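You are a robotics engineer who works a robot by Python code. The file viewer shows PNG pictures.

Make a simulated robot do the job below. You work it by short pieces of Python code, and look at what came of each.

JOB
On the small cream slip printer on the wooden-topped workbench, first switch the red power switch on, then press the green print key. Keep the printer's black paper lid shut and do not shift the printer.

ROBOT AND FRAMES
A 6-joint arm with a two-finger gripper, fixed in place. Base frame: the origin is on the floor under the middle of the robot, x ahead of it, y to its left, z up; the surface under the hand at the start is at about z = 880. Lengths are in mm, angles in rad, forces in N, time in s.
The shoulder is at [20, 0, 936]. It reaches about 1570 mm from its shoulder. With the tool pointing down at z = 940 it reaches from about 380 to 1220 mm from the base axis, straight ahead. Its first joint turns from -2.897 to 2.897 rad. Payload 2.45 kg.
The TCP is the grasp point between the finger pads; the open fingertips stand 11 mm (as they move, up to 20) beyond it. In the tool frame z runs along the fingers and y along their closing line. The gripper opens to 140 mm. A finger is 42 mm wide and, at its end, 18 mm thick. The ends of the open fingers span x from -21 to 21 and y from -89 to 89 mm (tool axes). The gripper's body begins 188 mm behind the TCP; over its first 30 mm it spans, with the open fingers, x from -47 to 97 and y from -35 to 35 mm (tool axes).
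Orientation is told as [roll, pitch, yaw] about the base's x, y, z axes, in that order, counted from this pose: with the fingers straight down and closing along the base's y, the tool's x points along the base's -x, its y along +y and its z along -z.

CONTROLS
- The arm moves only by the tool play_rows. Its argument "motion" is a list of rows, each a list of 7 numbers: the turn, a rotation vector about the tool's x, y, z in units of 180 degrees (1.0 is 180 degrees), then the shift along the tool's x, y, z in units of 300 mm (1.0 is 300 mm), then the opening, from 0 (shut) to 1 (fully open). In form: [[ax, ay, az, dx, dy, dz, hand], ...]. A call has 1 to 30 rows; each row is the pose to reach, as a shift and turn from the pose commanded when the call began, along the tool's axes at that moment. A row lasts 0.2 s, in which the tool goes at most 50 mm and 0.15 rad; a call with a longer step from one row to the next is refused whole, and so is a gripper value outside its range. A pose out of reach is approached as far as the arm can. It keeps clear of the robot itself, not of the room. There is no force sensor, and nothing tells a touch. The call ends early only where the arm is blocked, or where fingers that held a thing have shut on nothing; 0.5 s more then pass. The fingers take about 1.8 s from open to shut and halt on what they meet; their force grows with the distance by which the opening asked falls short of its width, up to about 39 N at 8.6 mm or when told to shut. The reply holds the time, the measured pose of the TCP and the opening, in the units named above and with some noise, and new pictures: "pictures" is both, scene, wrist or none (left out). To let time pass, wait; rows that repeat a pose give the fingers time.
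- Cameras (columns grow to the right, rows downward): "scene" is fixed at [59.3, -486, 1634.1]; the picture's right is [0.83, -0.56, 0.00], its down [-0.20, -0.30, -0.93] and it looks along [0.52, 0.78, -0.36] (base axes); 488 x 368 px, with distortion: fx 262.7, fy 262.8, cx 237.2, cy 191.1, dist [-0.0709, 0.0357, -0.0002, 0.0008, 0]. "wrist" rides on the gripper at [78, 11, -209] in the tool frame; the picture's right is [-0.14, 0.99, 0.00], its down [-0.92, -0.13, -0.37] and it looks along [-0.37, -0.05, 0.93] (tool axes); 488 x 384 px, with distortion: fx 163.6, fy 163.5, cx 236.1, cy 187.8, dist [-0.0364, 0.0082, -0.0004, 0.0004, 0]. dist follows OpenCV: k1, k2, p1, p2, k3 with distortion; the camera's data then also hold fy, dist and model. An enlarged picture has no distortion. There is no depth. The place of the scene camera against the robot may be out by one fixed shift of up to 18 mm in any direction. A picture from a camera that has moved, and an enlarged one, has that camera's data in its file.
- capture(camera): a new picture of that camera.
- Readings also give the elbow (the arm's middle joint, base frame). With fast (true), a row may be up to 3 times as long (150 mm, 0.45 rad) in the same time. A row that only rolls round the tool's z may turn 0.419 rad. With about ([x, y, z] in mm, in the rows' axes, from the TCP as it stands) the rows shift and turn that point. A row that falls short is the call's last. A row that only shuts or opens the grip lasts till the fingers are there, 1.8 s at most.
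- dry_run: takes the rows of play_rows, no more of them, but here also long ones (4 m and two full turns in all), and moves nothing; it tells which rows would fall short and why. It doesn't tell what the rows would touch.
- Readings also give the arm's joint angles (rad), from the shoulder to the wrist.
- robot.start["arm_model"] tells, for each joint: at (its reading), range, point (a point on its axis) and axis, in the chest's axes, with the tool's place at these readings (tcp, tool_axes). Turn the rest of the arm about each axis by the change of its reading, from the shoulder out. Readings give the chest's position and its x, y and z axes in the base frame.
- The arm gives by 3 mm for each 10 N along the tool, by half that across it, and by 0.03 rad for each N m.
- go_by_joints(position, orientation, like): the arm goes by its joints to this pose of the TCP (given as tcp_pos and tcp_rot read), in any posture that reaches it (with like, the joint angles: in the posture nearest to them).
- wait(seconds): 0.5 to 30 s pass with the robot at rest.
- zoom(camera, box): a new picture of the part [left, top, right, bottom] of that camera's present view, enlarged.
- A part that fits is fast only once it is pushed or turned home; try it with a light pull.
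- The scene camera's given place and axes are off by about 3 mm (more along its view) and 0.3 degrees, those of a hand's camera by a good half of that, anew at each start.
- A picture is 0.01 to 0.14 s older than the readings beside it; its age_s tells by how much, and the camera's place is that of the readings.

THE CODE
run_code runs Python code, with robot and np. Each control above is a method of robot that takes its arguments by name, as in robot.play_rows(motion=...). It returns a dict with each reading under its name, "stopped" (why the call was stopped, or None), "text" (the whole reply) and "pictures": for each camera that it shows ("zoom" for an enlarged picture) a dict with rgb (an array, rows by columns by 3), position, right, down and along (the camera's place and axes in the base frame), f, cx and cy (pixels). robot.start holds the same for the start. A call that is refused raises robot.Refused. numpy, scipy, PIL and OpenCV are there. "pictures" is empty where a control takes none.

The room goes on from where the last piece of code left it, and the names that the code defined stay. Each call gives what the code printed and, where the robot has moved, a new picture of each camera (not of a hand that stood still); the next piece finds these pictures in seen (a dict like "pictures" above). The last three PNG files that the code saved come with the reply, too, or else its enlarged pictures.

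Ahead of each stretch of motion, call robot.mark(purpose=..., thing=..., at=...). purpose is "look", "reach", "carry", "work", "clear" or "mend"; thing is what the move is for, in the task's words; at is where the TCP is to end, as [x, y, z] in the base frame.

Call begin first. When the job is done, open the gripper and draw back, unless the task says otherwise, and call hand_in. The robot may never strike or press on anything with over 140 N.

Request:
begin()

```text
The code runs in /workdir/runs/start0.
time: 0.0
tcp_pos: [559.8, 638.1, 1119.0]
tcp_rot: [0.0, -0.001, 0.001]
width: 140.1
joint angles: [-0.867, 0.372, 0.0, 1.527, 0.0, 1.241, 0.866]
elbow: [216.4, 228.4, 1573.1]
chest position: [0.4, 0.8, 935.9]
chest axes: [[1.0, 0.0004, -0.0001], [-0.0004, 1.0, -0.0001], [0.0001, 0.0001, 1.0]]
at 0 s; pictures: scene, wrist
```

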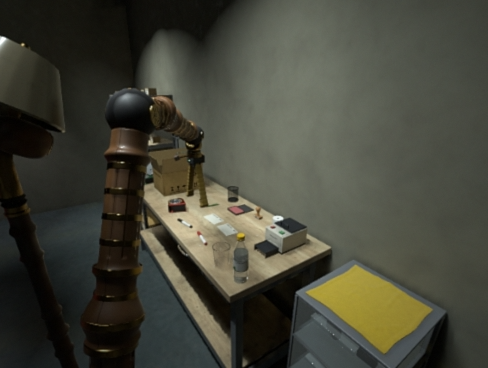

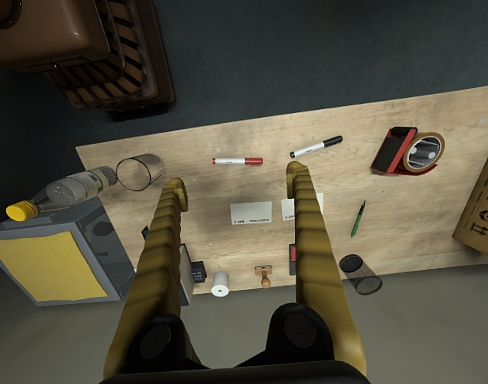

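```python
print(robot.start.keys())
for k,v in robot.start.items():
    if k not in('pictures',): print(k,v)
for c,p in robot.start['pictures'].items():
    print(c,{k:v for k,v in p.items() if k!='rgb'})
z=robot.zoom(camera='scene',box=[245,200,325,260])
print({k:v for k,v in z['pictures']['zoom'].items() if k!='rgb'}, z['pictures']['zoom']['rgb'].shape)
z2=robot.zoom(camera='scene',box=[160,160,340,295])
z3=robot.zoom(camera='wrist',box=[110,200,250,310])
```

```text
dict_keys(['stopped', 'text', 'time', 'tcp_pos', 'tcp_rot', 'width', 'joint angles', 'elbow', 'chest position', 'chest axes', 'pictures', 'arm_model'])
stopped None
text time: 0.0
tcp_pos: [559.8, 638.1, 1119.0]
tcp_rot: [0.0, -0.001, 0.001]
width: 140.1
joint angles: [-0.867, 0.372, 0.0, 1.527, 0.0, 1.241, 0.866]
elbow: [216.4, 228.4, 1573.1]
chest position: [0.4, 0.8, 935.9]
chest axes: [[1.0, 0.0004, -0.0001], [-0.0004, 1.0, -0.0001], [0.0001, 0.0001, 1.0]]
time 0.0
tcp_pos [559.8, 638.1, 1119.0]
tcp_rot [0.0, -0.001, 0.001]
width 140.1
joint angles [-0.867, 0.372, 0.0, 1.527, 0.0, 1.241, 0.866]
elbow [216.4, 228.4, 1573.1]
chest position [0.4, 0.8, 935.9]
chest axes [[1.0, 0.0004, -0.0001], [-0.0004, 1.0, -0.0001], [0.0001, 0.0001, 1.0]]
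arm_model {'at': [-0.86673, 0.37228, 0.0, 1.52786, 0.0, 1.24075, 0.86568], 'range': [[-2.86234, 2.86234], [-1.46608, 2.05949], [0.0, 0.0], [0.03491, 2.56563], [-2.86234, 2.86234], [-2.00713, 2.00713], [-3.00197, 3.00197]], 'point': [[19.9, -0.1, -216.9], [19.9, -0.1, 0.3], [69.4, 58.1, 195.9], [213.7, 228.0, 634.9], [331.6, 366.8, 623.5], [560.7, 636.6, 502.5], [560.7, 636.6, 432.5]], 'axis': [[0.0001, 0.0001, -1.0], [-0.7622, 0.6473, 0.0], [0.0, 0.0, 0.0], [-0.7622, 0.6473, 0.0], [0.6126, 0.7213, -0.3233], [-0.7622, 0.6473, 0.0], [0.0005, 0.0007, -1.0]], 'slides': [False, False, False, False, False, False, False], 'tcp': [560.9, 636.8, 182.5], 'tool_axes': [[-1.0, -0.0011, -0.0005], [-0.0011, 1.0, 0.0007], [0.0005, 0.0007, -1.0]]}
scene {'position': array([  59.3, -486. , 1634.1]), 'right': array([ 0.8309, -0.5564,  0.    ]), 'down': array([-0.1989, -0.297 , -0.9339]), 'along': array([ 0.5196,  0.776 , -0.3575]), 'f': 262.7, 'cx': 237.2, 'cy': 191.1, 'fy': 262.8, 'dist': array([-0.0709,  0.0357, -0.0002,  0.0008,  0.    ]), 'model': 'radial', 'age_s': 0.026}
wrist {'position': array([ 481.4,  649.5, 1326.7]), 'right': array([1.357e-01, 9.908e-01, 4.000e-04]), 'down': array([ 0.9211, -0.1263,  0.3682]), 'along': array([ 0.3648, -0.0497, -0.9298]), 'f': 163.6, 'cx': 236.1, 'cy': 187.8, 'fy': 163.5, 'dist': array([-0.0364,  0.0082, -0.0004,  0.0004,  0.    ]), 'model': 'radial', 'age_s': 0.037}
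{'position': array([  59.3, -486. , 1634.1]), 'right': array([ 0.8309, -0.5564,  0.    ]), 'down': array([-0.1989, -0.297 , -0.9339]), 'along': array([ 0.5196,  0.776 , -0.3575]), 'f': 1584.0, 'cx': -47.4, 'cy': -50.6, 'age_s': 0.026} (372, 488, 3)
at 0 s; pictures: 002_zoom.png, 003_zoom.png, 004_zoom.png
```

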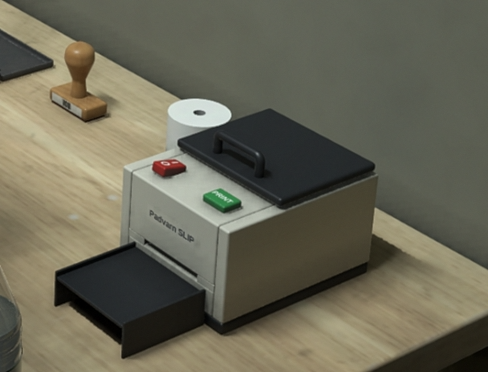

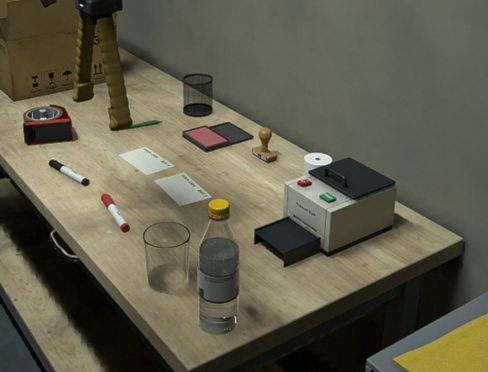

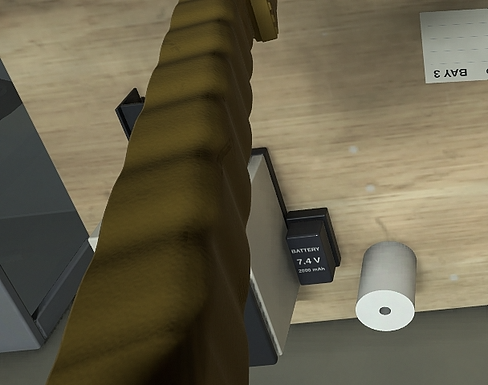

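```python
import cv2
from PIL import Image
def ray(p,u,v):
    if 'dist' in p:
        K=np.array([[p['f'],0,p['cx']],[0,p.get('fy',p['f']),p['cy']],[0,0,1]])
        x,y=cv2.undistortPoints(np.array([[[u,v]]],float),K,np.array(p['dist'],float))[0,0]
    else:
        x=(u-p['cx'])/p['f'];y=(v-p['cy'])/p.get('fy',p['f'])
    d=np.array(p['right'])*x+np.array(p['down'])*y+np.array(p['along'])
    return np.array(p['position'],float),d/np.linalg.norm(d)
def onz(p,u,v,z):
    o,d=ray(p,u,v);return o+d*(z-o[2])/d[2]
def proj(p,P):
    q=np.array(P,float)-np.array(p['position']);c=np.array([q@p['right'],q@p['down'],q@p['along']])
    K=np.array([[p['f'],0,p['cx']],[0,p.get('fy',p['f']),p['cy']],[0,0,1]])
    return cv2.projectPoints(c[None],np.zeros(3),np.zeros(3),K,np.array(p.get('dist',np.zeros(5)),float))[0][0,0]
def tri(rs):
    A=np.zeros((3,3));b=np.zeros(3)
    for o,d in rs:
        M=np.eye(3)-np.outer(d,d);A+=M;b+=M@o
    P=np.linalg.solve(A,b)
    return P,[float(np.linalg.norm(np.cross(P-o,d))) for o,d in rs]
def save(p,name,s=2):
    im=Image.fromarray(p['rgb']);im.resize((im.width*s,im.height*s),Image.LANCZOS).save(name)
np.set_printoptions(precision=3,suppress=True)
Z0=z['pictures']['zoom'];Z2=z2['pictures']['zoom'];Z3=z3['pictures']['zoom']
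print('bottom near corner',onz(Z0,221,335,880),'bottom right',onz(Z0,368,270,880))
print('roll',tri([ray(Z0,199,113),ray(Z3,385,311)]))
B=onz(Z0,221,335,880)
for h in range(940,1000,10):print(h,proj(Z0,[B[0],B[1],h]))
za=robot.zoom(camera='scene',box=[262,216,298,243])['pictures']['zoom']
save(za,'a.png');save(Z0,'b.png')
save(robot.start['pictures']['wrist'],'c.png')
```

```text
bottom near corner [848.38  299.791 880.   ] bottom right [1021.372  300.46   880.   ]
roll (array([1015.717,  519.626,  937.547]), [4.48875967680283, 4.488759676802983])
940 [225.486 271.582]
950 [226.257 260.793]
960 [227.033 249.943]
970 [227.814 239.031]
980 [228.599 228.056]
990 [229.388 217.019]
at 0 s; pictures: a.png, b.png, c.png
```

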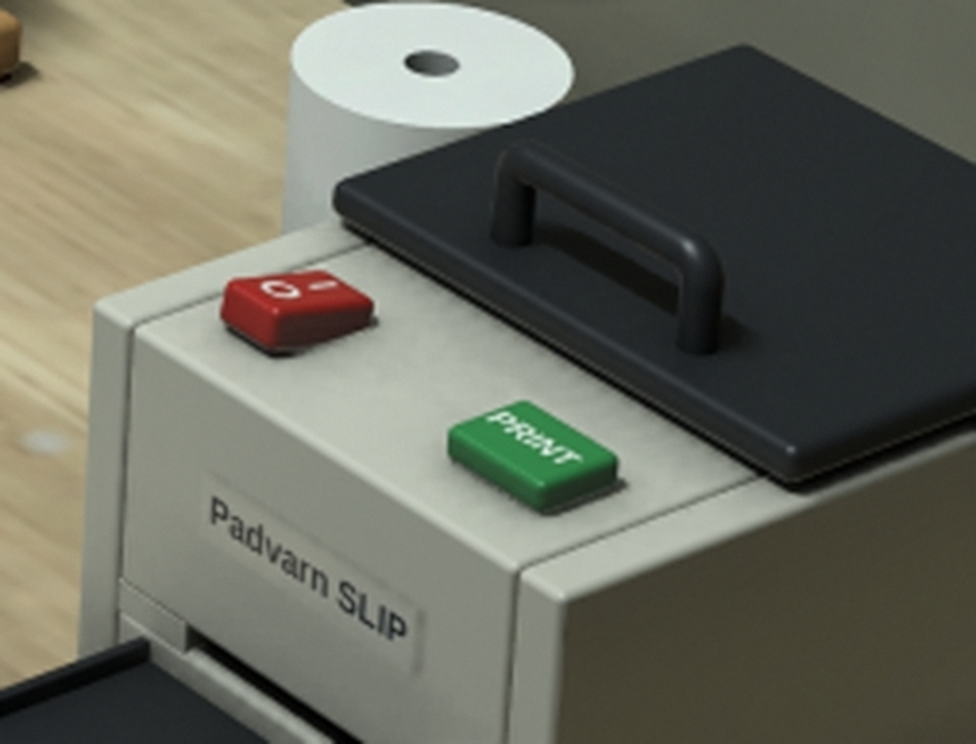

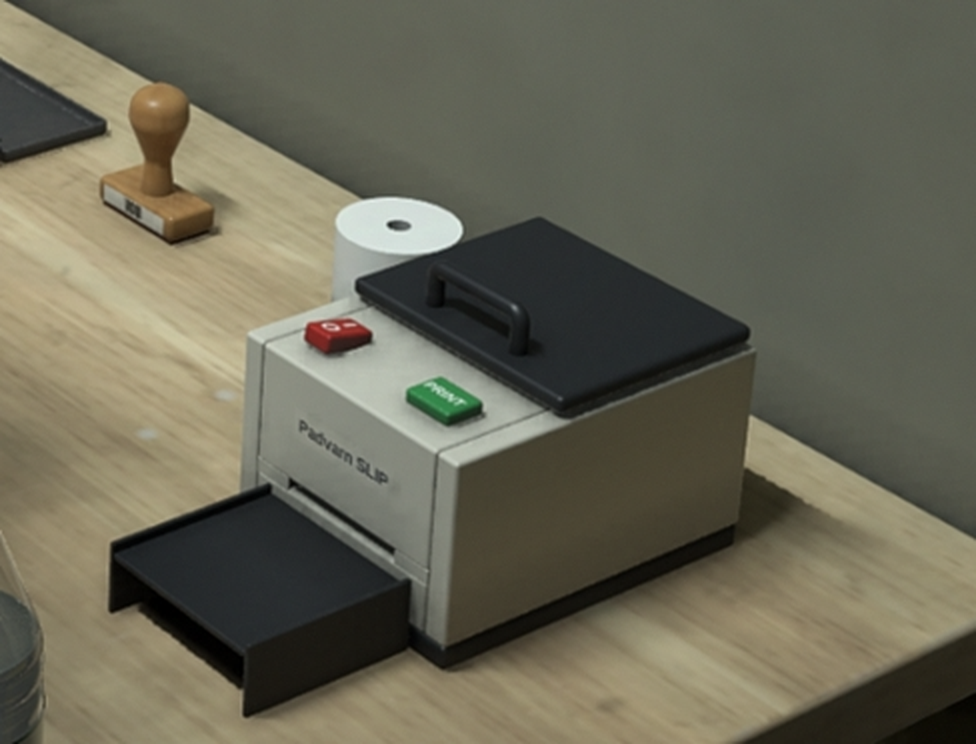

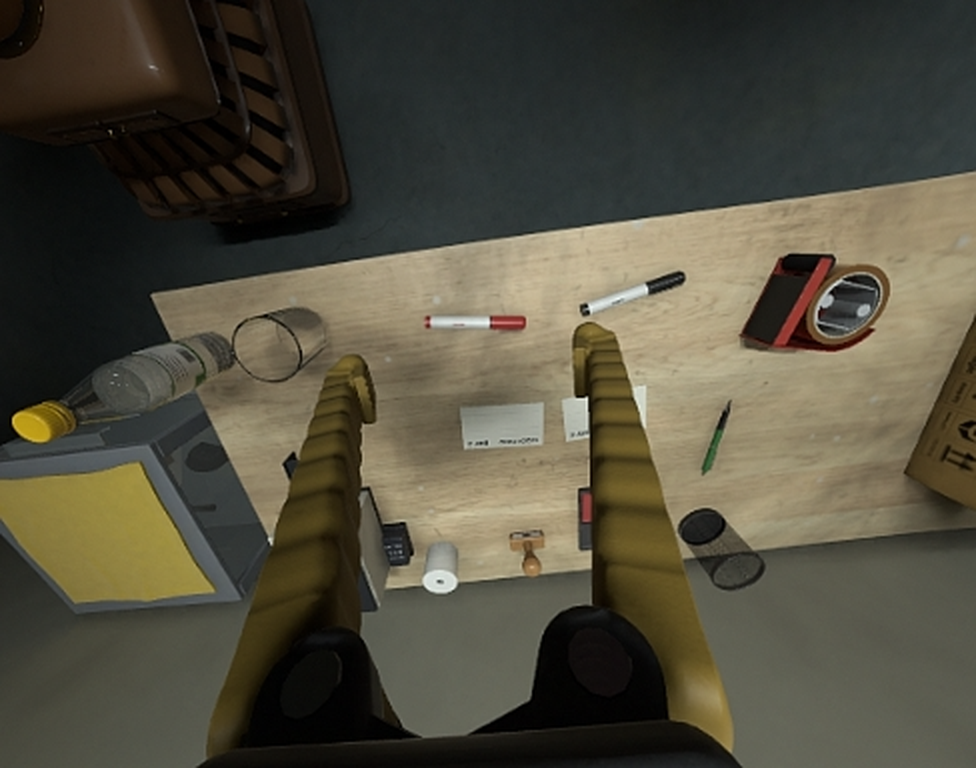

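```python
zb=robot.zoom(camera='scene',box=[175,170,225,215])['pictures']['zoom'];save(zb,'a.png')
zc=robot.zoom(camera='wrist',box=[150,120,350,240])['pictures']['zoom'];save(zc,'b.png')
zd=robot.zoom(camera='scene',box=[170,200,250,255])['pictures']['zoom'];save(zd,'c.png')
```

```text
at 0 s; pictures: a.png, b.png, c.png
```

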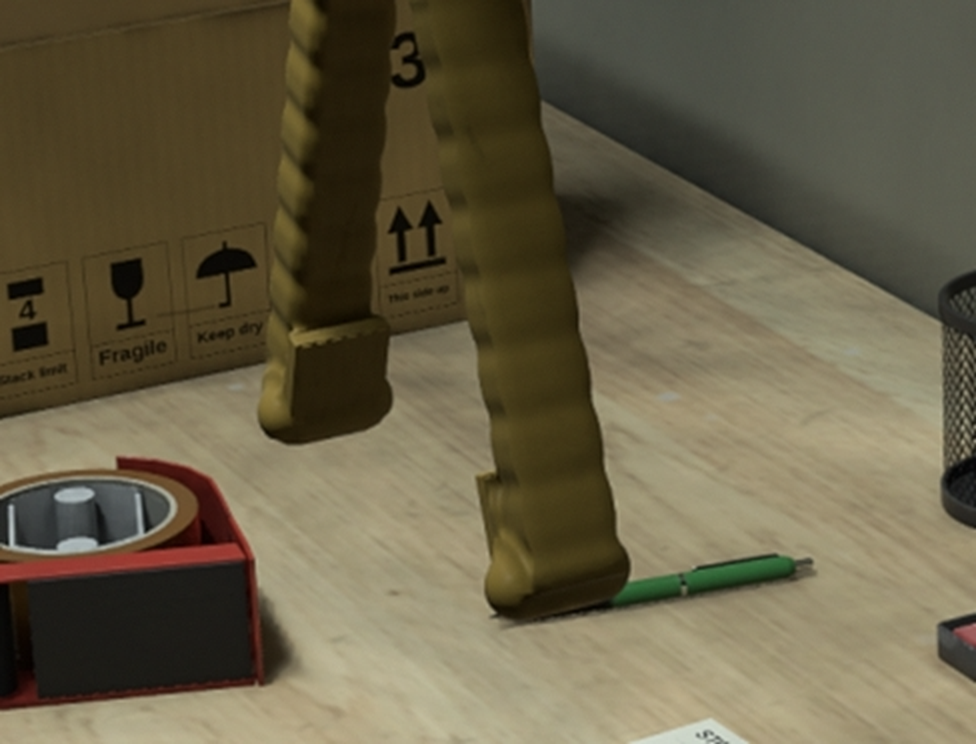

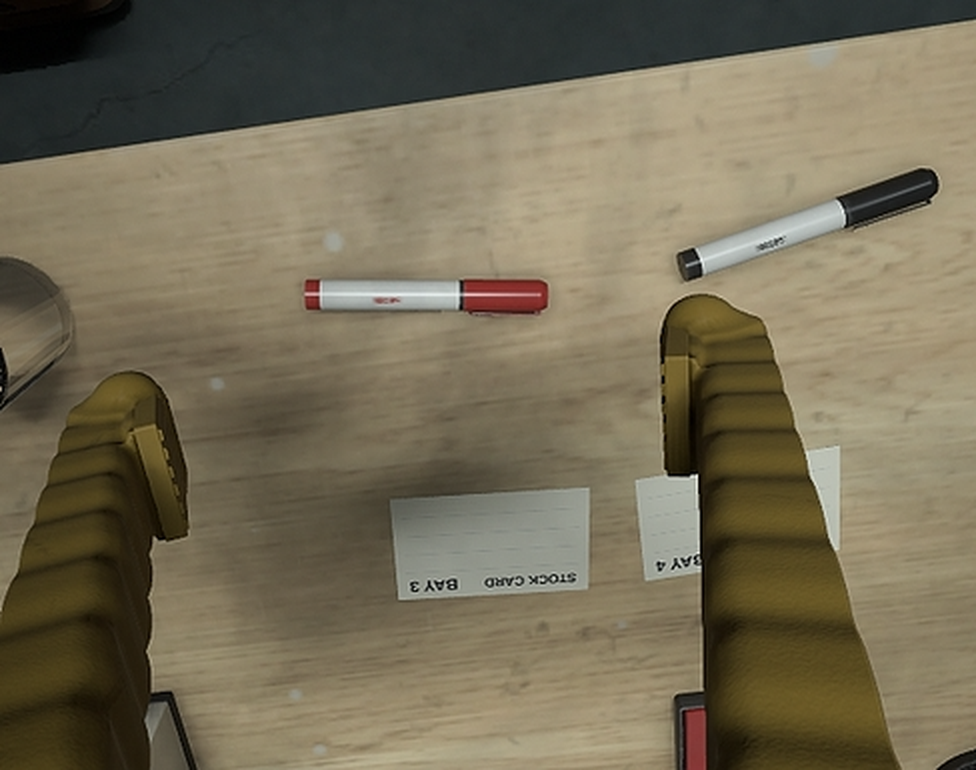

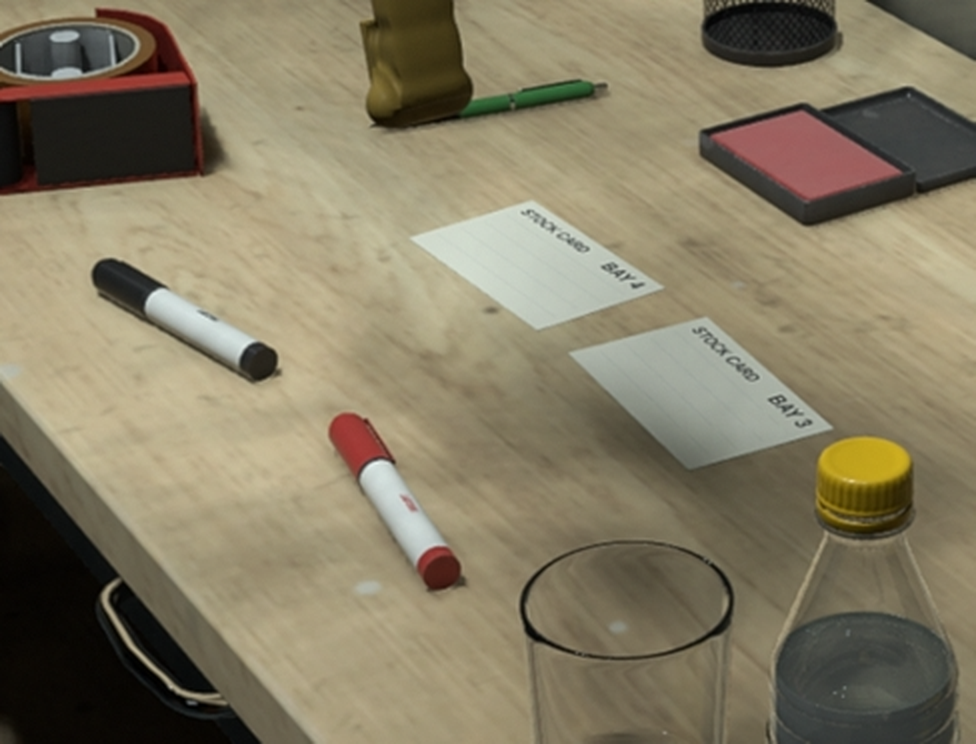

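```python
def h(u,v):return ((u+.5)/2-.5,(v+.5)/2-.5)
pairs=[(zd,h(689,469),zc,h(390,499)),(zd,h(569,352),zc,h(590,488)),(zd,h(707,317),zc,h(588,589)),(zd,h(834,428),zc,h(399,600)),
(zd,h(537,329),zc,h(636,480)),(zd,h(411,238),zc,h(840,446)),(zd,h(663,288),zc,h(645,581)),(zd,h(368,588),zc,h(333,241)),(Z0,(199,113),Z3,(385,311))]
for a,pa,b,pb in pairs:
    print(tri([ray(a,*pa),ray(b,*pb)]),onz(a,*pa,880),onz(b,*pb,880))
for y in(-79,79):
  for x in(-21,21):
    print(x,y,proj(zb,[559.8+x,638.1+y,1108])*2,proj(zc,[559.8+x,638.1+y,1108])*2)
for n,p in dict(cornerR=(562,603),cornerL=(95,304),red=(298,325),green=(535,470),lidR=(795,490),lidL=(335,220)).items():print(n,onz(za,*h(*p),976))
```

```text
(array([708.541, 599.193, 884.322]), [5.028908684570468, 5.028908684570754]) [718.679 607.75  880.   ] [705.205 600.009 880.   ]
(array([717.312, 725.018, 885.274]), [4.867400750369251, 4.867400750369143]) [728.089 735.806 880.   ] [714.715 726.653 880.   ]
(array([793.643, 720.147, 883.266]), [5.16864361587446, 5.168643615874478]) [803.889 729.047 880.   ] [789.709 721.094 880.   ]
(array([785.083, 593.883, 883.08 ]), [5.07125298865794, 5.071252988658046]) [794.988 601.647 880.   ] [781.12  594.656 880.   ]
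(array([715.386, 753.688, 885.808]), [4.890445025046191, 4.890445025046249]) [726.608 765.497 880.   ] [713.041 755.713 880.   ]
(array([708.864, 877.953, 886.542]), [5.006533344756693, 5.006533344756803]) [720.579 891.57  880.   ] [706.791 881.809 880.   ]
(array([791.165, 757.758, 884.401]), [4.672933683696351, 4.672933683696543]) [801.813 768.375 880.   ] [788.61  759.044 880.   ]
(array([543.892, 591.947, 885.816]), [3.9510274375533374, 3.951027437553495]) [551.814 600.031 880.   ] [540.881 592.514 880.   ]
(array([1015.717,  519.626,  937.547]), [4.48875967680283, 4.488759676802983]) [1103.03   608.339  880.   ] [1086.059  501.845  880.   ]
-21 -79 [468.6   645.181] [138.382 367.545]
21 -79 [598.31  611.647] [174.305 495.321]
-21 79 [248.026 470.655] [684.082 294.733]
21 79 [369.773 442.808] [685.809 431.479]
cornerR [847.025 298.515 976.   ]
cornerL [848.114 429.248 976.   ]
red [875.006 401.313 976.   ]
green [875.05  335.697 976.   ]
lidR [909.54  303.942 976.   ]
lidL [909.002 429.349 976.   ]
at 0 s; pictures: none, as the robot has not moved
```

```python
from scipy.spatial.transform import Rotation as Rot, Slerp
R0=np.diag([-1.,1,-1])
def Rof(rpy):return Rot.from_euler('xyz',rpy).as_matrix()@R0
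cmd=dict(p=np.array([560.0,638.0,1118.8]),R=Rof([0,-0.001,0.001]),g=1.0)
def rows_for(ps,Rs,gs):
    rows=[]
    for p,R,g in zip(ps,Rs,gs):
        rows.append([*(Rot.from_matrix(cmd['R'].T@R).as_rotvec()/np.pi),*(cmd['R'].T@(np.array(p)-cmd['p'])/300),float(g)])
    return [[float(x) for x in r] for r in rows]
def play(ps,Rs,gs,pictures='both'):
    r=robot.play_rows(motion=rows_for(ps,Rs,gs),pictures=pictures)
    cmd.update(p=np.array(ps[-1],float),R=Rs[-1],g=gs[-1])
    print(r['text']);return r
def line(p,R=None,g=None,n=8):
    R=cmd['R'] if R is None else R; g=cmd['g'] if g is None else g
    t=np.arange(1,n+1)/n;s=t*t*(3-2*t)
    sl=Slerp([0,1],Rot.from_matrix([cmd['R'],R]))
    return [cmd['p']+(np.array(p)-cmd['p'])*k for k in s],[sl(k).as_matrix() for k in s],[cmd['g']+(g-cmd['g'])*min(1,k*1.25) for k in t]
T=[830,480,1050]
robot.mark(purpose='reach',thing='red power switch',at=T)
r1=play(*line(T,Rof([0,0,0]),0,n=12))
W1=r1['pictures']['wrist'];print(proj(W1,[865,394,985]),proj(W1,[865,329,985]))
```

```text
time: 2.8
tcp_pos: [832.2, 479.0, 1048.4]
tcp_rot: [0.0, 0.005, 0.005]
width: 0.0
joint angles: [-0.532, 0.552, 0.0, 1.36, 0.002, 1.234, 0.529]
elbow: [374.5, 207.8, 1507.3]
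joints allow a turn about the tool's z of: [2.443, -3.491]
chest position: [0.4, 0.8, 935.9]
chest axes: [[1.0, 0.0004, -0.0001], [-0.0004, 1.0, -0.0001], [0.0001, 0.0001, 1.0]]
[192.697 197.168] [158.789 201.378]
at 3 s; pictures: scene, wrist
```

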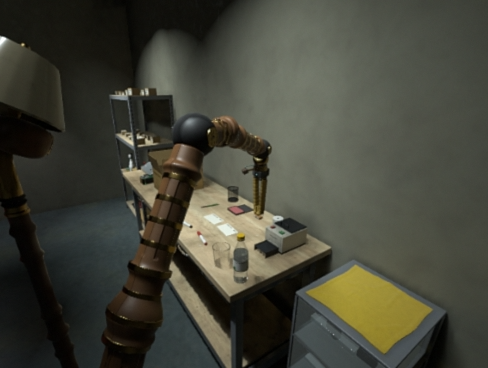

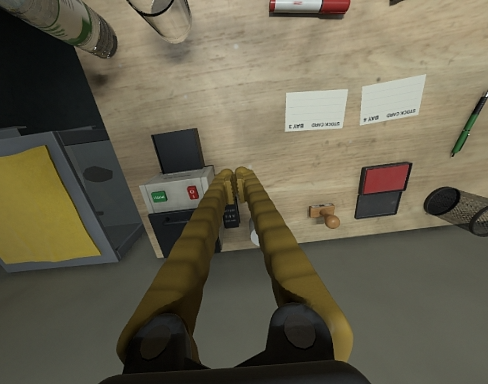

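```python
r=robot.zoom(camera='wrist',box=[136,165,218,229]);print(r['text']);w1=r['pictures']['zoom'];save(w1,'a.png')
w2=robot.zoom(camera='wrist',box=[190,160,280,232])['pictures']['zoom'];save(w2,'b.png')
s1=robot.zoom(camera='scene',box=[245,198,295,238])['pictures']['zoom'];save(s1,'c.png')
print(w1['position'],W1['position'],w2['position'],w1['along'],W1['along'])
```

```text
5.84 times; it has an f, cx and cy of its own
[ 751.6  489.4 1256.8] [ 751.6  489.4 1256.8] [ 751.6  489.4 1256.8] [ 0.362 -0.049 -0.931] [ 0.362 -0.049 -0.931]
at 3 s; pictures: a.png, b.png, c.png
```

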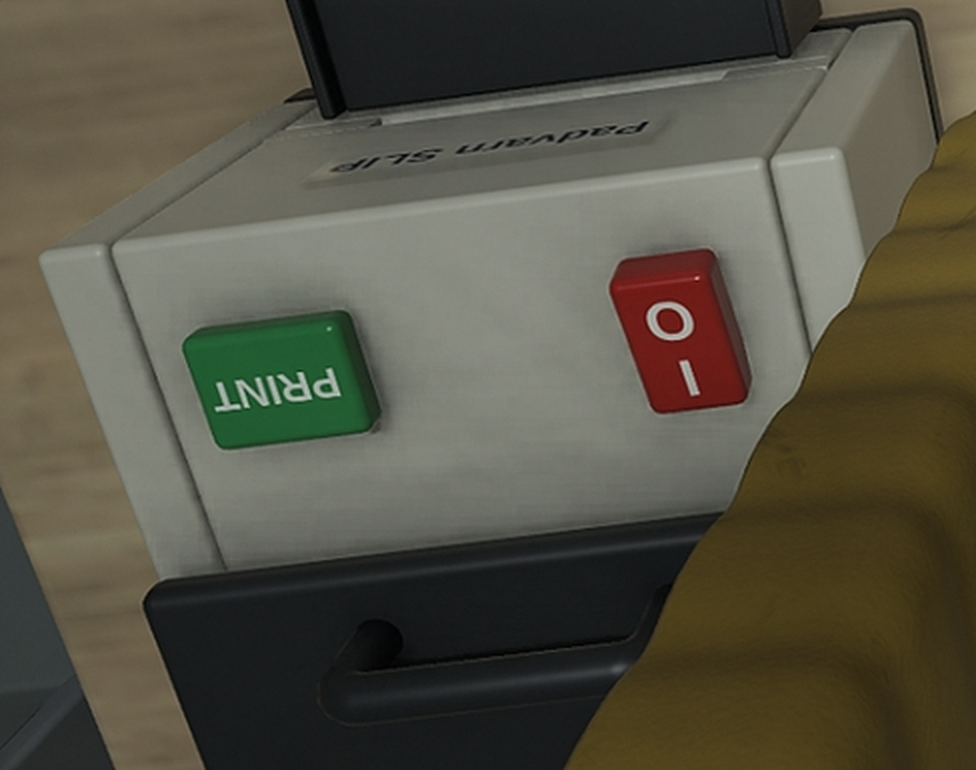

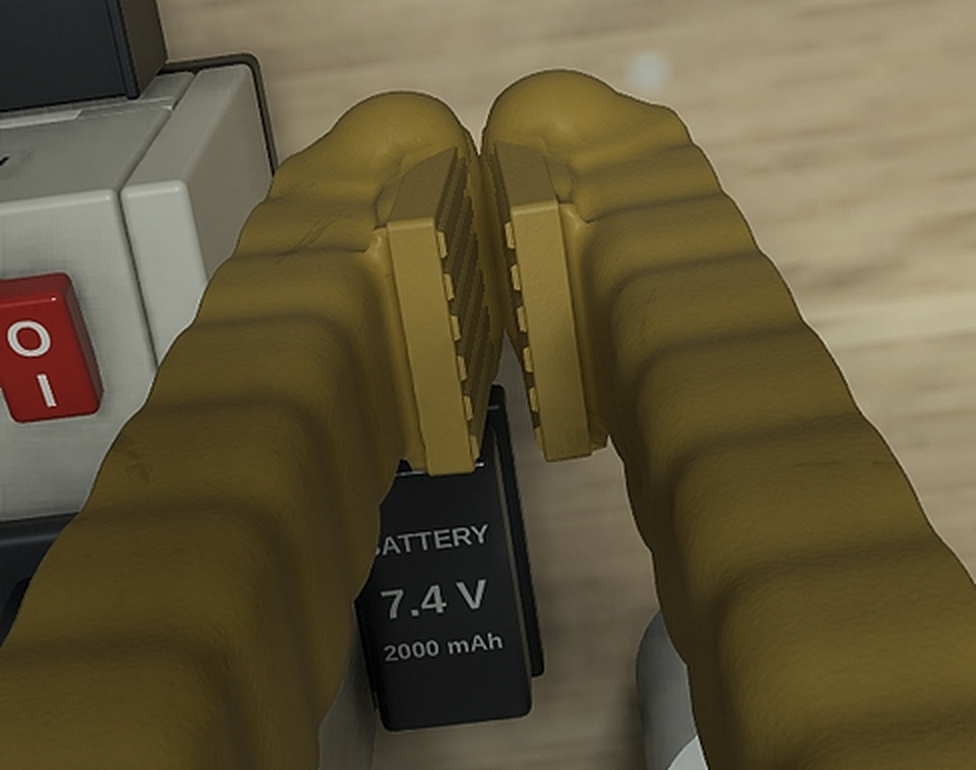

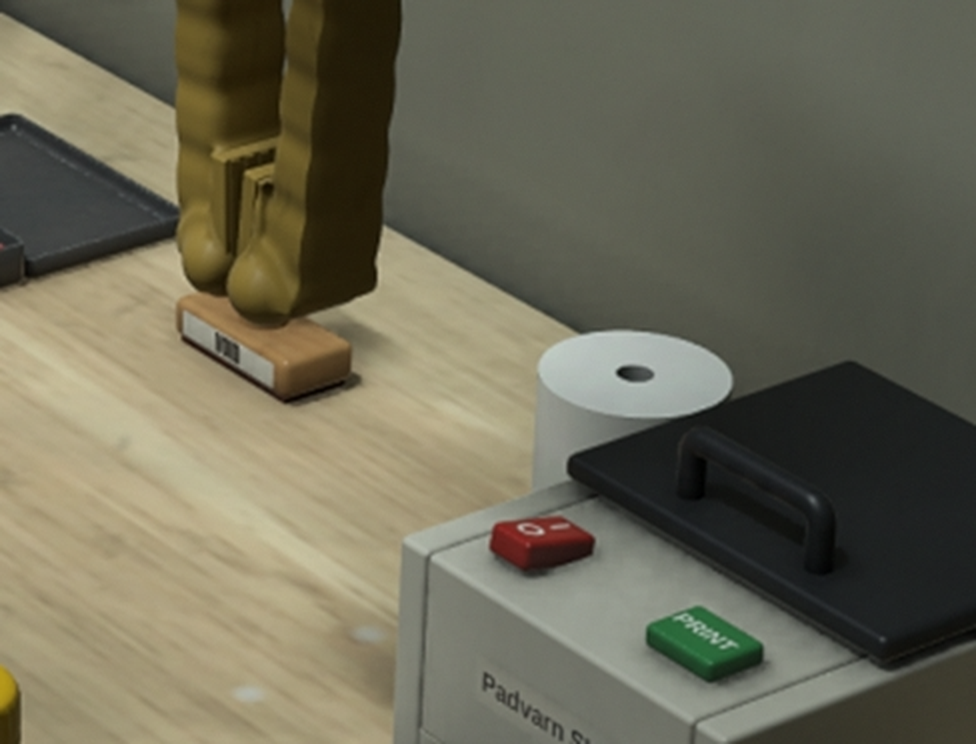

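```python
for i in range(4):
    r=robot.capture(camera='wrist');print(r['text'],r.get('tcp_pos'),r['pictures']['wrist']['position'],r['pictures']['wrist']['along'],r['pictures']['wrist']['right'])
w3=robot.zoom(camera='wrist',box=[275,60,435,150])['pictures']['zoom'];save(w3,'a.png')
s2=robot.zoom(camera='scene',box=[267,222,287,237])['pictures']['zoom'];save(s2,'b.png')
s3=robot.zoom(camera='scene',box=[249,202,269,217])['pictures']['zoom'];save(s3,'c.png')
```

```text
taken None [ 751.6  489.4 1256.8] [ 0.362 -0.049 -0.931] [0.134 0.991 0.001]
taken None [ 751.6  489.4 1256.8] [ 0.362 -0.049 -0.931] [0.134 0.991 0.001]
taken None [ 751.6  489.4 1256.8] [ 0.362 -0.049 -0.931] [0.134 0.991 0.001]
taken None [ 751.6  489.4 1256.8] [ 0.362 -0.049 -0.931] [0.134 0.991 0.001]
at 3 s; pictures: a.png, b.png, c.png
```

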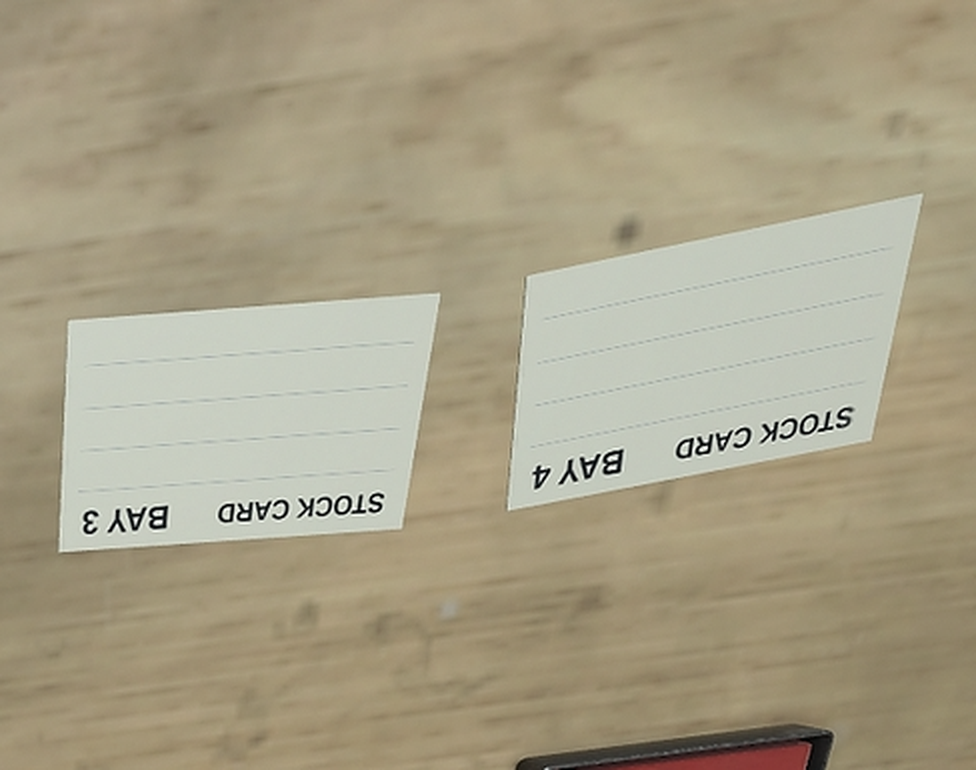

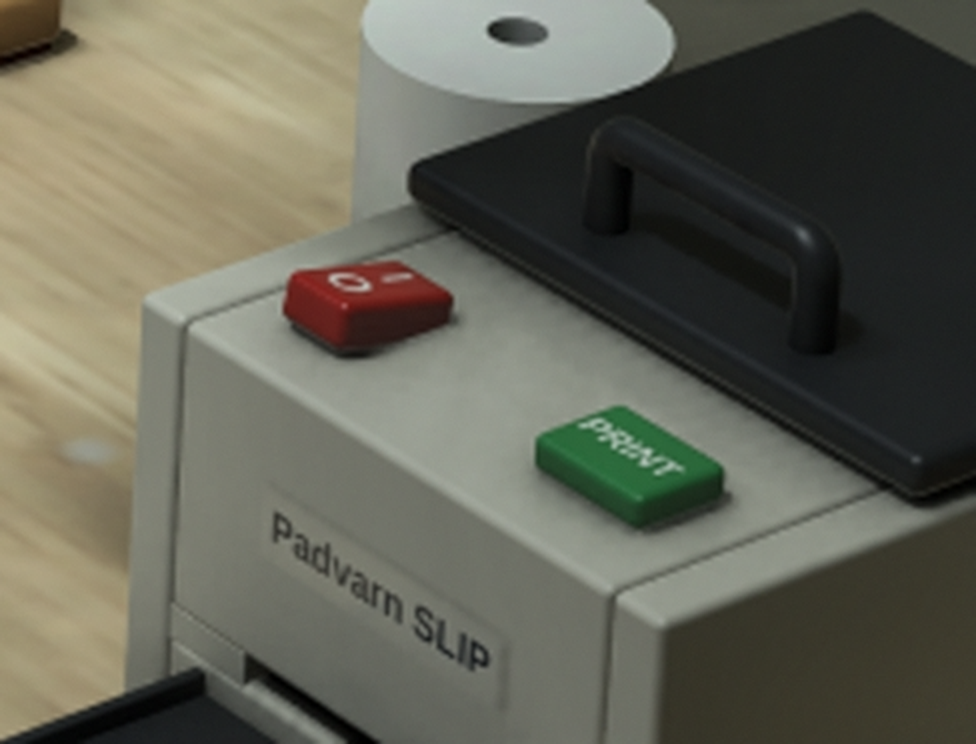

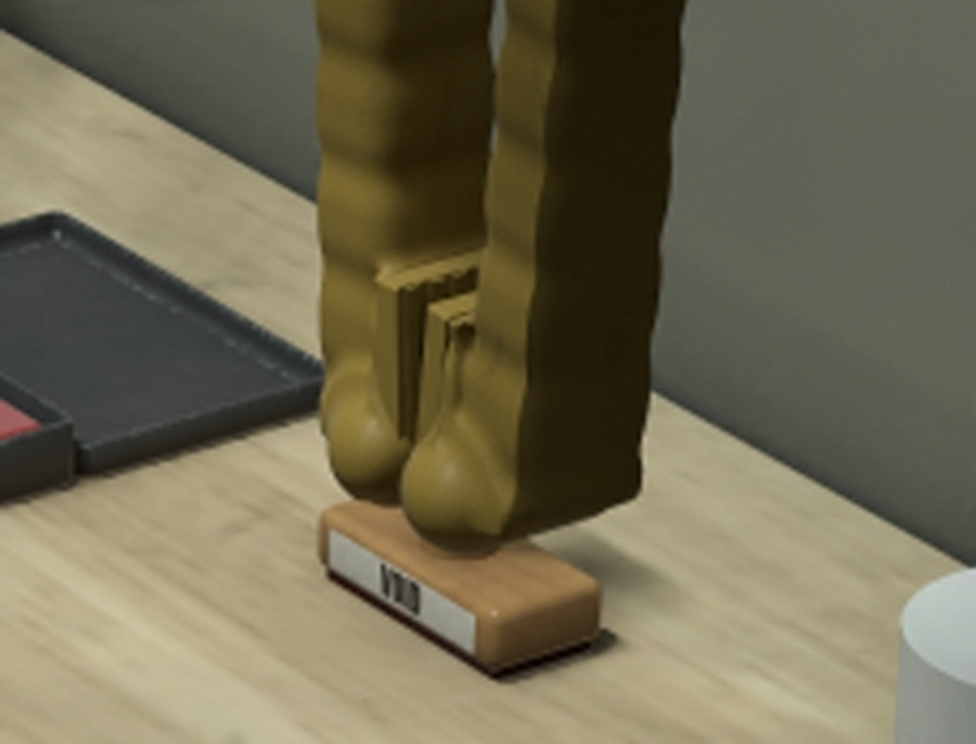

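```python
from scipy.optimize import least_squares
obs={
'c1':[('s',zd,h(689,469)),('0',zc,h(390,499)),('1',w3,h(68,320))],
'c2':[('s',zd,h(569,352)),('0',zc,h(590,488)),('1',w3,h(440,293))],
'c3':[('s',zd,h(707,317)),('0',zc,h(588,589)),('1',w3,h(402,528))],
'c4':[('s',zd,h(834,428)),('0',zc,h(399,600)),('1',w3,h(59,552))],
'c5':[('s',zd,h(537,329)),('0',zc,h(636,480)),('1',w3,h(527,276))],
'c6':[('s',zd,h(411,238)),('0',zc,h(840,446)),('1',w3,h(923,193))],
'c7':[('s',zd,h(663,288)),('0',zc,h(645,581)),('1',w3,h(508,510))],
'spot':[('s',zd,h(368,588)),('0',zc,h(333,241))],
'spot2':[('s',s1,h(368,634)),('0',zc,h(320,749)),('1',w2,h(647,71))],
'roll':[('s',Z0,(199,113)),('0',Z3,(385,311))],
'O':[('s',s2,h(349,282)),('1',w1,h(670,321))],
'I':[('s',s2,h(398,277)),('1',w1,h(689,378))],
'PRINT':[('s',s2,h(632,450)),('1',w1,h(277,391))],
'seamR':[('s',s2,h(615,595)),('1',w1,h(111,247))],
'seamL':[('s',s2,h(187,324)),('1',w1,h(769,160))],
'cornR':[('s',s2,h(664,628)),('1',w1,h(42,257))],
'cornL':[('s',s2,h(146,299)),('1',w1,h(839,151))],
'lidR':[('s',s2,h(917,463)),('1',w1,h(150,602))],
'rkFR':[('s',s2,h(344,309)),('1',w1,h(615,288))],
'rkFL':[('s',s2,h(297,272)),('1',w1,h(703,276))],
'rkBR':[('s',s2,h(450,297)),('1',w1,h(657,410))],
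'rkBL':[('s',s2,h(402,262)),('1',w1,h(741,401))],
'gFR':[('s',s2,h(637,501)),('1',w1,h(186,341))],
'gFL':[('s',s2,h(540,439)),('1',w1,h(334,323))],
'gBR':[('s',s2,h(720,467)),('1',w1,h(223,447))],
'gBL':[('s',s2,h(619,407)),('1',w1,h(367,429))],
'ballA':[('s',s3,h(448,488)),('1',w2,h(400,160))],
'ballB':[('s',s3,h(372,447)),('1',w2,h(556,138))],
'handleR':[('s',s2,h(815,250)),('1',w1,h(345,692))],
}
names=list(obs)
def adj(p,x):
    q=dict(p);Rm=Rot.from_rotvec(x[3:6]).as_matrix()
    q['position']=np.array(p['position'])+x[:3]
    for k in('right','down','along'):q[k]=Rm@np.array(p[k])
    return q
def res(x):
    C={'s':x[:6],'0':x[6:12],'1':x[12:18]};out=[x[:3]/10,x[3:6]/.005,x[6:9]/1.5,x[9:12]/.003,x[12:15]/1.5,x[15:18]/.003,(x[6:9]-x[12:15])/1,(x[9:12]-x[15:18])/.003]
    for i,n in enumerate(names):
        P=x[18+3*i:21+3*i]
        for c,p,uv in obs[n]:out.append((proj(adj(p,C[c]),P)-uv)/(4 if n[:4] in('ball','hand') else 1))
    return np.concatenate(out)
x0=np.concatenate([np.zeros(18)]+[tri([ray(p,*uv) for c,p,uv in obs[n]])[0] for n in names])
sol=least_squares(res,x0,x_scale='jac');X=sol.x
print(sol.cost,X[:18].reshape(3,6))
PT={n:X[18+3*i:21+3*i] for i,n in enumerate(names)}
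for n in names:print(n,PT[n].round(1))
am=robot.start['arm_model']
def fk(q):
    p=np.array(am['tcp']);A=np.array(am['tool_axes']).T
    for i in reversed(range(7)):
        ax=np.array(am['axis'][i])
        if not ax.any():continue
        Rm=Rot.from_rotvec(ax/np.linalg.norm(ax)*(q[i]-am['at'][i])).as_matrix();o=np.array(am['point'][i])
        p=o+Rm@(p-o);A=Rm@A
    return p+[0,0,936],Rot.from_matrix(A@R0).as_euler('xyz')
print(fk(r1['joint angles']))
```

```text
1375.6723017489771 [[37.355 22.35  26.663 -0.019  0.031  0.012]
 [-0.996 -0.365 -0.365  0.006  0.001 -0.008]
 [ 0.155 -0.138 -0.235  0.004 -0.013 -0.001]]
c1 [708.8 601.1 879.2]
c2 [718.1 729.6 875.6]
c3 [794.  725.2 874.2]
c4 [784.1 596.1 878.3]
c5 [716.9 759.4 874.5]
c6 [710.5 888.8 872.9]
c7 [792.9 764.6 873.2]
spot [541.4 594.2 886.5]
spot2 [862.8 506.1 893. ]
roll [1002.3  519.   937.1]
O [855.6 397.4 989.4]
I [866.3 397.3 986.9]
PRINT [860.  333.4 987.6]
seamR [836.2 311.1 980.3]
seamL [835.6 415.2 979.2]
cornR [836.3 299.9 980.2]
cornL [835.7 426.  978.8]
lidR [892.7 302.5 989.5]
rkFR [849.  390.7 989.8]
rkFL [849.3 404.1 989.9]
rkBR [871.9 390.2 984.7]
rkBL [872.5 403.6 984.6]
gFR [850.3 321.8 987.2]
gFL [850.6 345.1 986.8]
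gBR [868.4 321.8 987.4]
gBL [868.2 345.1 987.1]
ballA [ 816.8  468.9 1044. ]
ballB [ 816.6  489.1 1043.3]
handleR [ 903.3  339.  1007.3]
(array([ 830.613,  477.712, 1048.427]), array([-0.   ,  0.005,  0.002]))
at 3 s; pictures: none, as the robot has not moved
```

```python
print(onz(s1,*h(368,634),880),onz(s1,*h(247,693),880),onz(zc,*h(320,749),880),onz(zc,*h(295,695),880),onz(w2,*h(647,71),880))
obs['spot2']=[('s',s1,h(368,634)),('0',zc,h(320,749))]
obs['spot3']=[('s',s1,h(247,693)),('0',zc,h(295,695)),('1',w2,h(647,71))]
names=list(obs)
x0=np.concatenate([np.zeros(18)]+[tri([ray(p,*uv) for c,p,uv in obs[n]])[0] for n in names])
sol=least_squares(res,x0,x_scale='jac');X=sol.x
print(sol.cost,X[:18].reshape(3,6))
PT={n:X[18+3*i:21+3*i] for i,n in enumerate(names)}
C={'s':X[:6],'0':X[6:12],'1':X[12:18]}
for n in names:print(n,PT[n].round(1),[(proj(adj(p,C[c]),PT[n])-uv).round(1) for c,p,uv in obs[n]])
```

```text
[915.78  522.088 880.   ] [863.119 514.903 880.   ] [900.828 518.553 880.   ] [849.855 509.951 880.   ] [849.277 509.155 880.   ]
8.602541494847369 [[-6.869  4.406 -7.585 -0.002 -0.001  0.001]
 [-0.057 -0.136 -0.043 -0.     0.001 -0.   ]
 [ 0.211  0.037  0.214  0.001  0.001 -0.   ]]
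c1 [705.  599.4 879.3] [array([0.2, 0.2]), array([-0.2,  0.2]), array([ 0.3, -0.2])]
c2 [714.1 726.2 879.1] [array([0.1, 0.1]), array([-0.3, -0.1]), array([0.2, 0. ])]
c3 [789.8 721.2 878.6] [array([-0.2, -0.1]), array([0.1, 0. ]), array([-0.2,  0.1])]
c4 [781.  594.3 879. ] [array([0.1, 0.1]), array([-0. ,  0.1]), array([ 0.1, -0.1])]
c5 [712.9 755.4 878.8] [array([0.4, 0.4]), array([-0.3,  0. ]), array([ 0.4, -0.1])]
c6 [706.3 881.6 879.2] [array([-0.7, -0.6]), array([-0.1, -0. ]), array([-0.2,  0.2])]
c7 [788.4 759.6 878.5] [array([ 0.7, -0.1]), array([ 0.4, -0.2]), array([-0. , -0.3])]
spot [540.1 592.3 878.9] [array([ 0.1, -0. ]), array([ 0. , -0.2])]
spot2 [902.2 517.7 877.8] [array([-0.1,  0.1]), array([0. , 0.3])]
roll [1008.7  520.3  935.7] [array([ 0.2, -0.3]), array([-0. , -0.3])]
O [854.2 395.1 984.5] [array([ 0.3, -0.1]), array([ 0.1, -0.3])]
I [865.1 395.  982.2] [array([ 0., -0.]), array([ 0., -0.])]
PRINT [858.5 329.8 982. ] [array([ 0.2, -0.1]), array([ 0.1, -0.3])]
seamR [834.  306.9 974.2] [array([-0.4,  0.2]), array([-0.1,  0.4])]
seamL [833.8 413.  974.3] [array([-0.4,  0.2]), array([-0.1,  0.4])]
cornR [834.1 295.4 974. ] [array([ 0., -0.]), array([ 0., -0.])]
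cornL [833.9 424.  974.1] [array([-0.4,  0.1]), array([-0.1,  0.4])]
lidR [891.8 298.6 984. ] [array([ 0.3, -0.2]), array([ 0.1, -0.4])]
rkFR [847.4 388.2 984.7] [array([ 1. , -0.5]), array([ 0.3, -0.9])]
rkFL [847.8 401.8 985.1] [array([-1.1,  0.5]), array([-0.3,  1. ])]
rkBR [870.8 387.9 980. ] [array([ 0.2, -0.1]), array([ 0.1, -0.2])]
rkBL [871.3 401.4 980.1] [array([-0.9,  0.5]), array([-0.3,  0.9])]
gFR [848.5 317.9 981.4] [array([ 0., -0.]), array([ 0., -0.])]
gFL [848.9 341.7 981.3] [array([-0.5,  0.3]), array([-0.1,  0.5])]
gBR [867.  318.1 981.8] [array([ 0.3, -0.2]), array([ 0.1, -0.3])]
gBL [866.9 341.9 981.7] [array([ 0.5, -0.3]), array([ 0.1, -0.5])]
ballA [ 815.2  468.  1039.5] [array([ 1.7, -0.5]), array([ 0.5, -1.3])]
ballB [ 814.9  488.6 1039.2] [array([ 2.6, -0.6]), array([ 0.8, -1.8])]
handleR [ 902.7  336.  1002.4] [array([-1.2,  1. ]), array([-0.3,  1.4])]
spot3 [849.5 509.5 878.6] [array([ 0.5, -0.1]), array([ 0. , -0.2]), array([ 0.1, -0.3])]
at 3 s; pictures: none, as the robot has not moved
```

```python
def bez(ctrl,n,R=None,g=None):
    P=[cmd['p']]+[np.array(c,float) for c in ctrl];t=np.arange(1,n+1)/n;s=t*t*(3-2*t);out=[]
    for k in s:
        Q=P
        while len(Q)>1:Q=[a+(b-a)*k for a,b in zip(Q,Q[1:])]
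        out.append(Q[0])
    return out,[cmd['R']]*n,[cmd['g']]*n
T=[837,396.5,1017]
robot.mark(purpose='reach',thing='red power switch',at=T)
r2=play(*bez([[837,400,1045],T],6))
print(fk(r2['joint angles']),r2['pictures']['wrist']['position'],r2['pictures']['wrist']['along'])
s4=robot.zoom(camera='scene',box=[262,218,282,233])['pictures']['zoom'];save(s4,'a.png')
w4=robot.zoom(camera='wrist',box=[170,145,280,232])['pictures']['zoom'];save(w4,'b.png')
```

```text
time: 4.5
tcp_pos: [837.9, 397.0, 1016.3]
tcp_rot: [0.0, 0.003, 0.005]
width: 0.0
joint angles: [-0.45, 0.518, 0.0, 1.48, 0.0, 1.145, 0.447]
elbow: [368.8, 167.4, 1518.7]
joints allow a turn about the tool's z of: [2.443, -3.316]
chest position: [0.4, 0.8, 935.9]
chest axes: [[1.0, 0.0004, -0.0001], [-0.0004, 1.0, -0.0001], [0.0001, 0.0001, 1.0]]
(array([ 837.956,  394.994, 1016.564]), array([-0.   ,  0.001,  0.003])) [ 758.5  406.5 1224.3] [ 0.363 -0.051 -0.93 ]
at 4 s; pictures: scene, wrist, a.png, b.png
```

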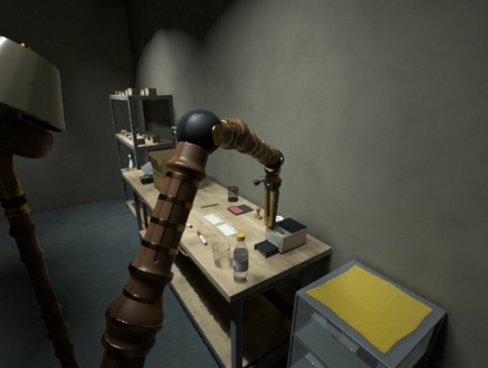

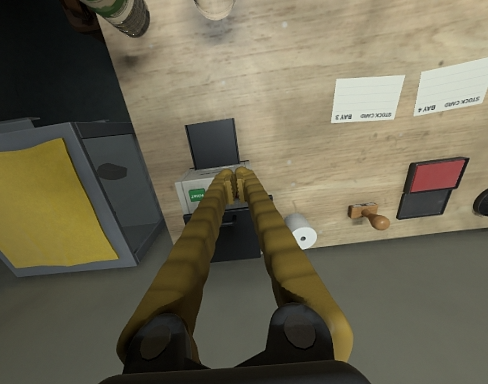

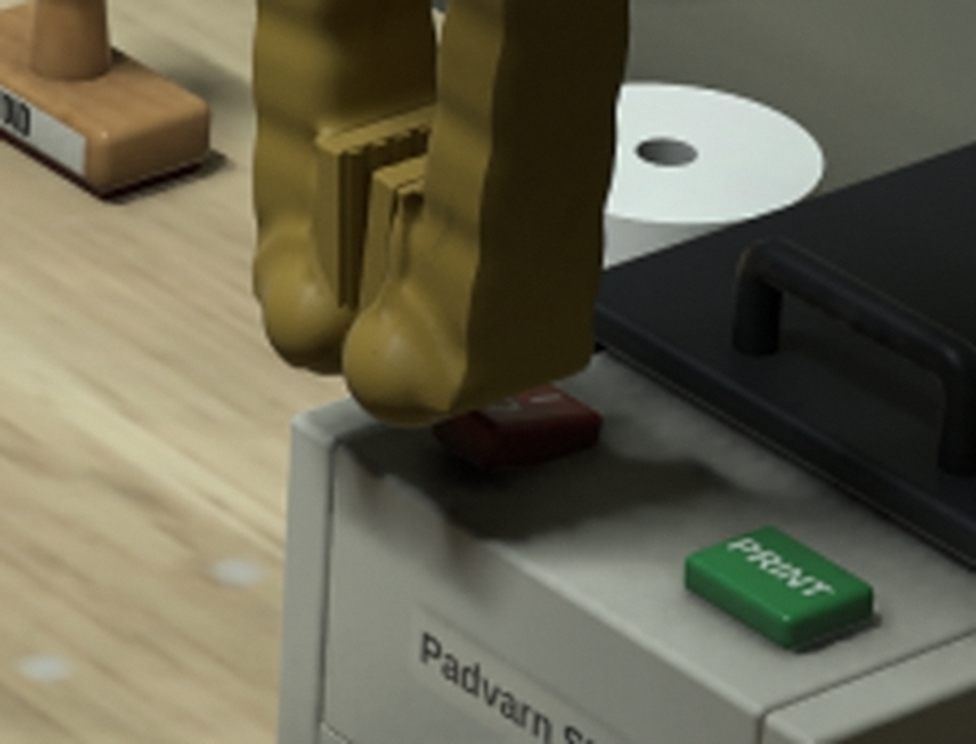

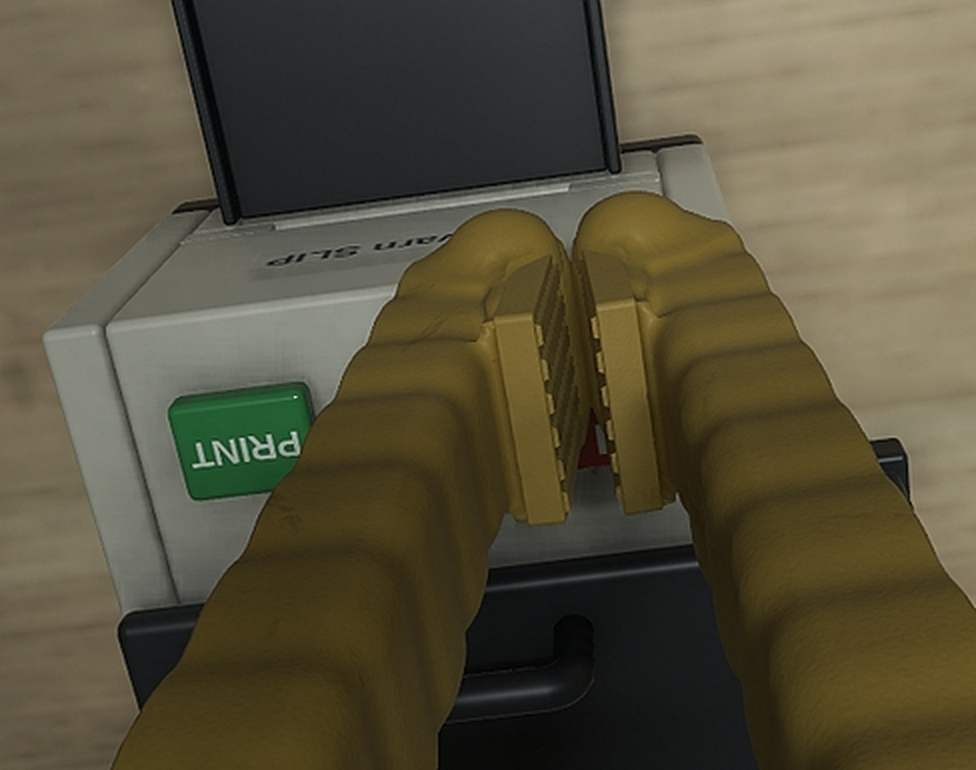

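```python
S=adj(s4,C['s']);Wc=adj(w4,C['1'])
print('ballA',tri([ray(S,*h(391,366)),ray(Wc,*h(503,265))]))
def ony(p,u,v,y):
    o,d=ray(p,u,v);return o+d*(y-o[1])/d[1]
for y in(371,374):print(ony(S,*h(590,368),y),ony(S,*h(452,415),y))
for n in('I','PRINT','gFR','cornR','seamR'):print(n,proj(Wc,PT[n])*2+.5)
```

```text
ballA (array([ 821.606,  384.531, 1006.263]), [1.104989674163453, 1.1049896741633245])
[ 852.004  371.    1002.579] [ 822.016  371.    1002.847]
[ 854.817  374.    1000.384] [ 824.724  374.    1000.652]
I [605.753 438.336]
PRINT [252.102 448.996]
gFR [177.388 406.464]
cornR [ 50.88 334.81]
seamR [110.57  326.944]
at 4 s; pictures: none, as the robot has not moved
```

```python
T=[835.5,396.5,999]
robot.mark(purpose='work',thing='red power switch',at=T)
r3=play(*line(T,n=5))
print(fk(r3['joint angles']),r3['pictures']['wrist']['position'],r3['pictures']['wrist']['along'])
s5=robot.zoom(camera='scene',box=[262,218,282,233])['pictures']['zoom'];save(s5,'a.png')
w5=robot.zoom(camera='wrist',box=[170,145,280,232])['pictures']['zoom'];save(w5,'b.png')
```

```text
time: 5.6
tcp_pos: [837.7, 395.7, 1002.1]
tcp_rot: [-0.002, -0.002, 0.003]
width: 0.0
joint angles: [-0.452, 0.524, 0.0, 1.497, -0.002, 1.119, 0.45]
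elbow: [371.0, 171.3, 1520.5]
joints allow a turn about the tool's z of: [2.443, -3.316]
chest position: [0.4, 0.8, 935.9]
chest axes: [[1.0, 0.0004, 0.0], [-0.0004, 1.0, -0.0001], [0.0, 0.0001, 1.0]]
(array([ 837.494,  396.15 , 1002.301]), array([-0.001, -0.002,  0.003])) [ 757.6  407.5 1210.7] [ 0.367 -0.051 -0.929]
at 6 s; pictures: scene, wrist, a.png, b.png
```

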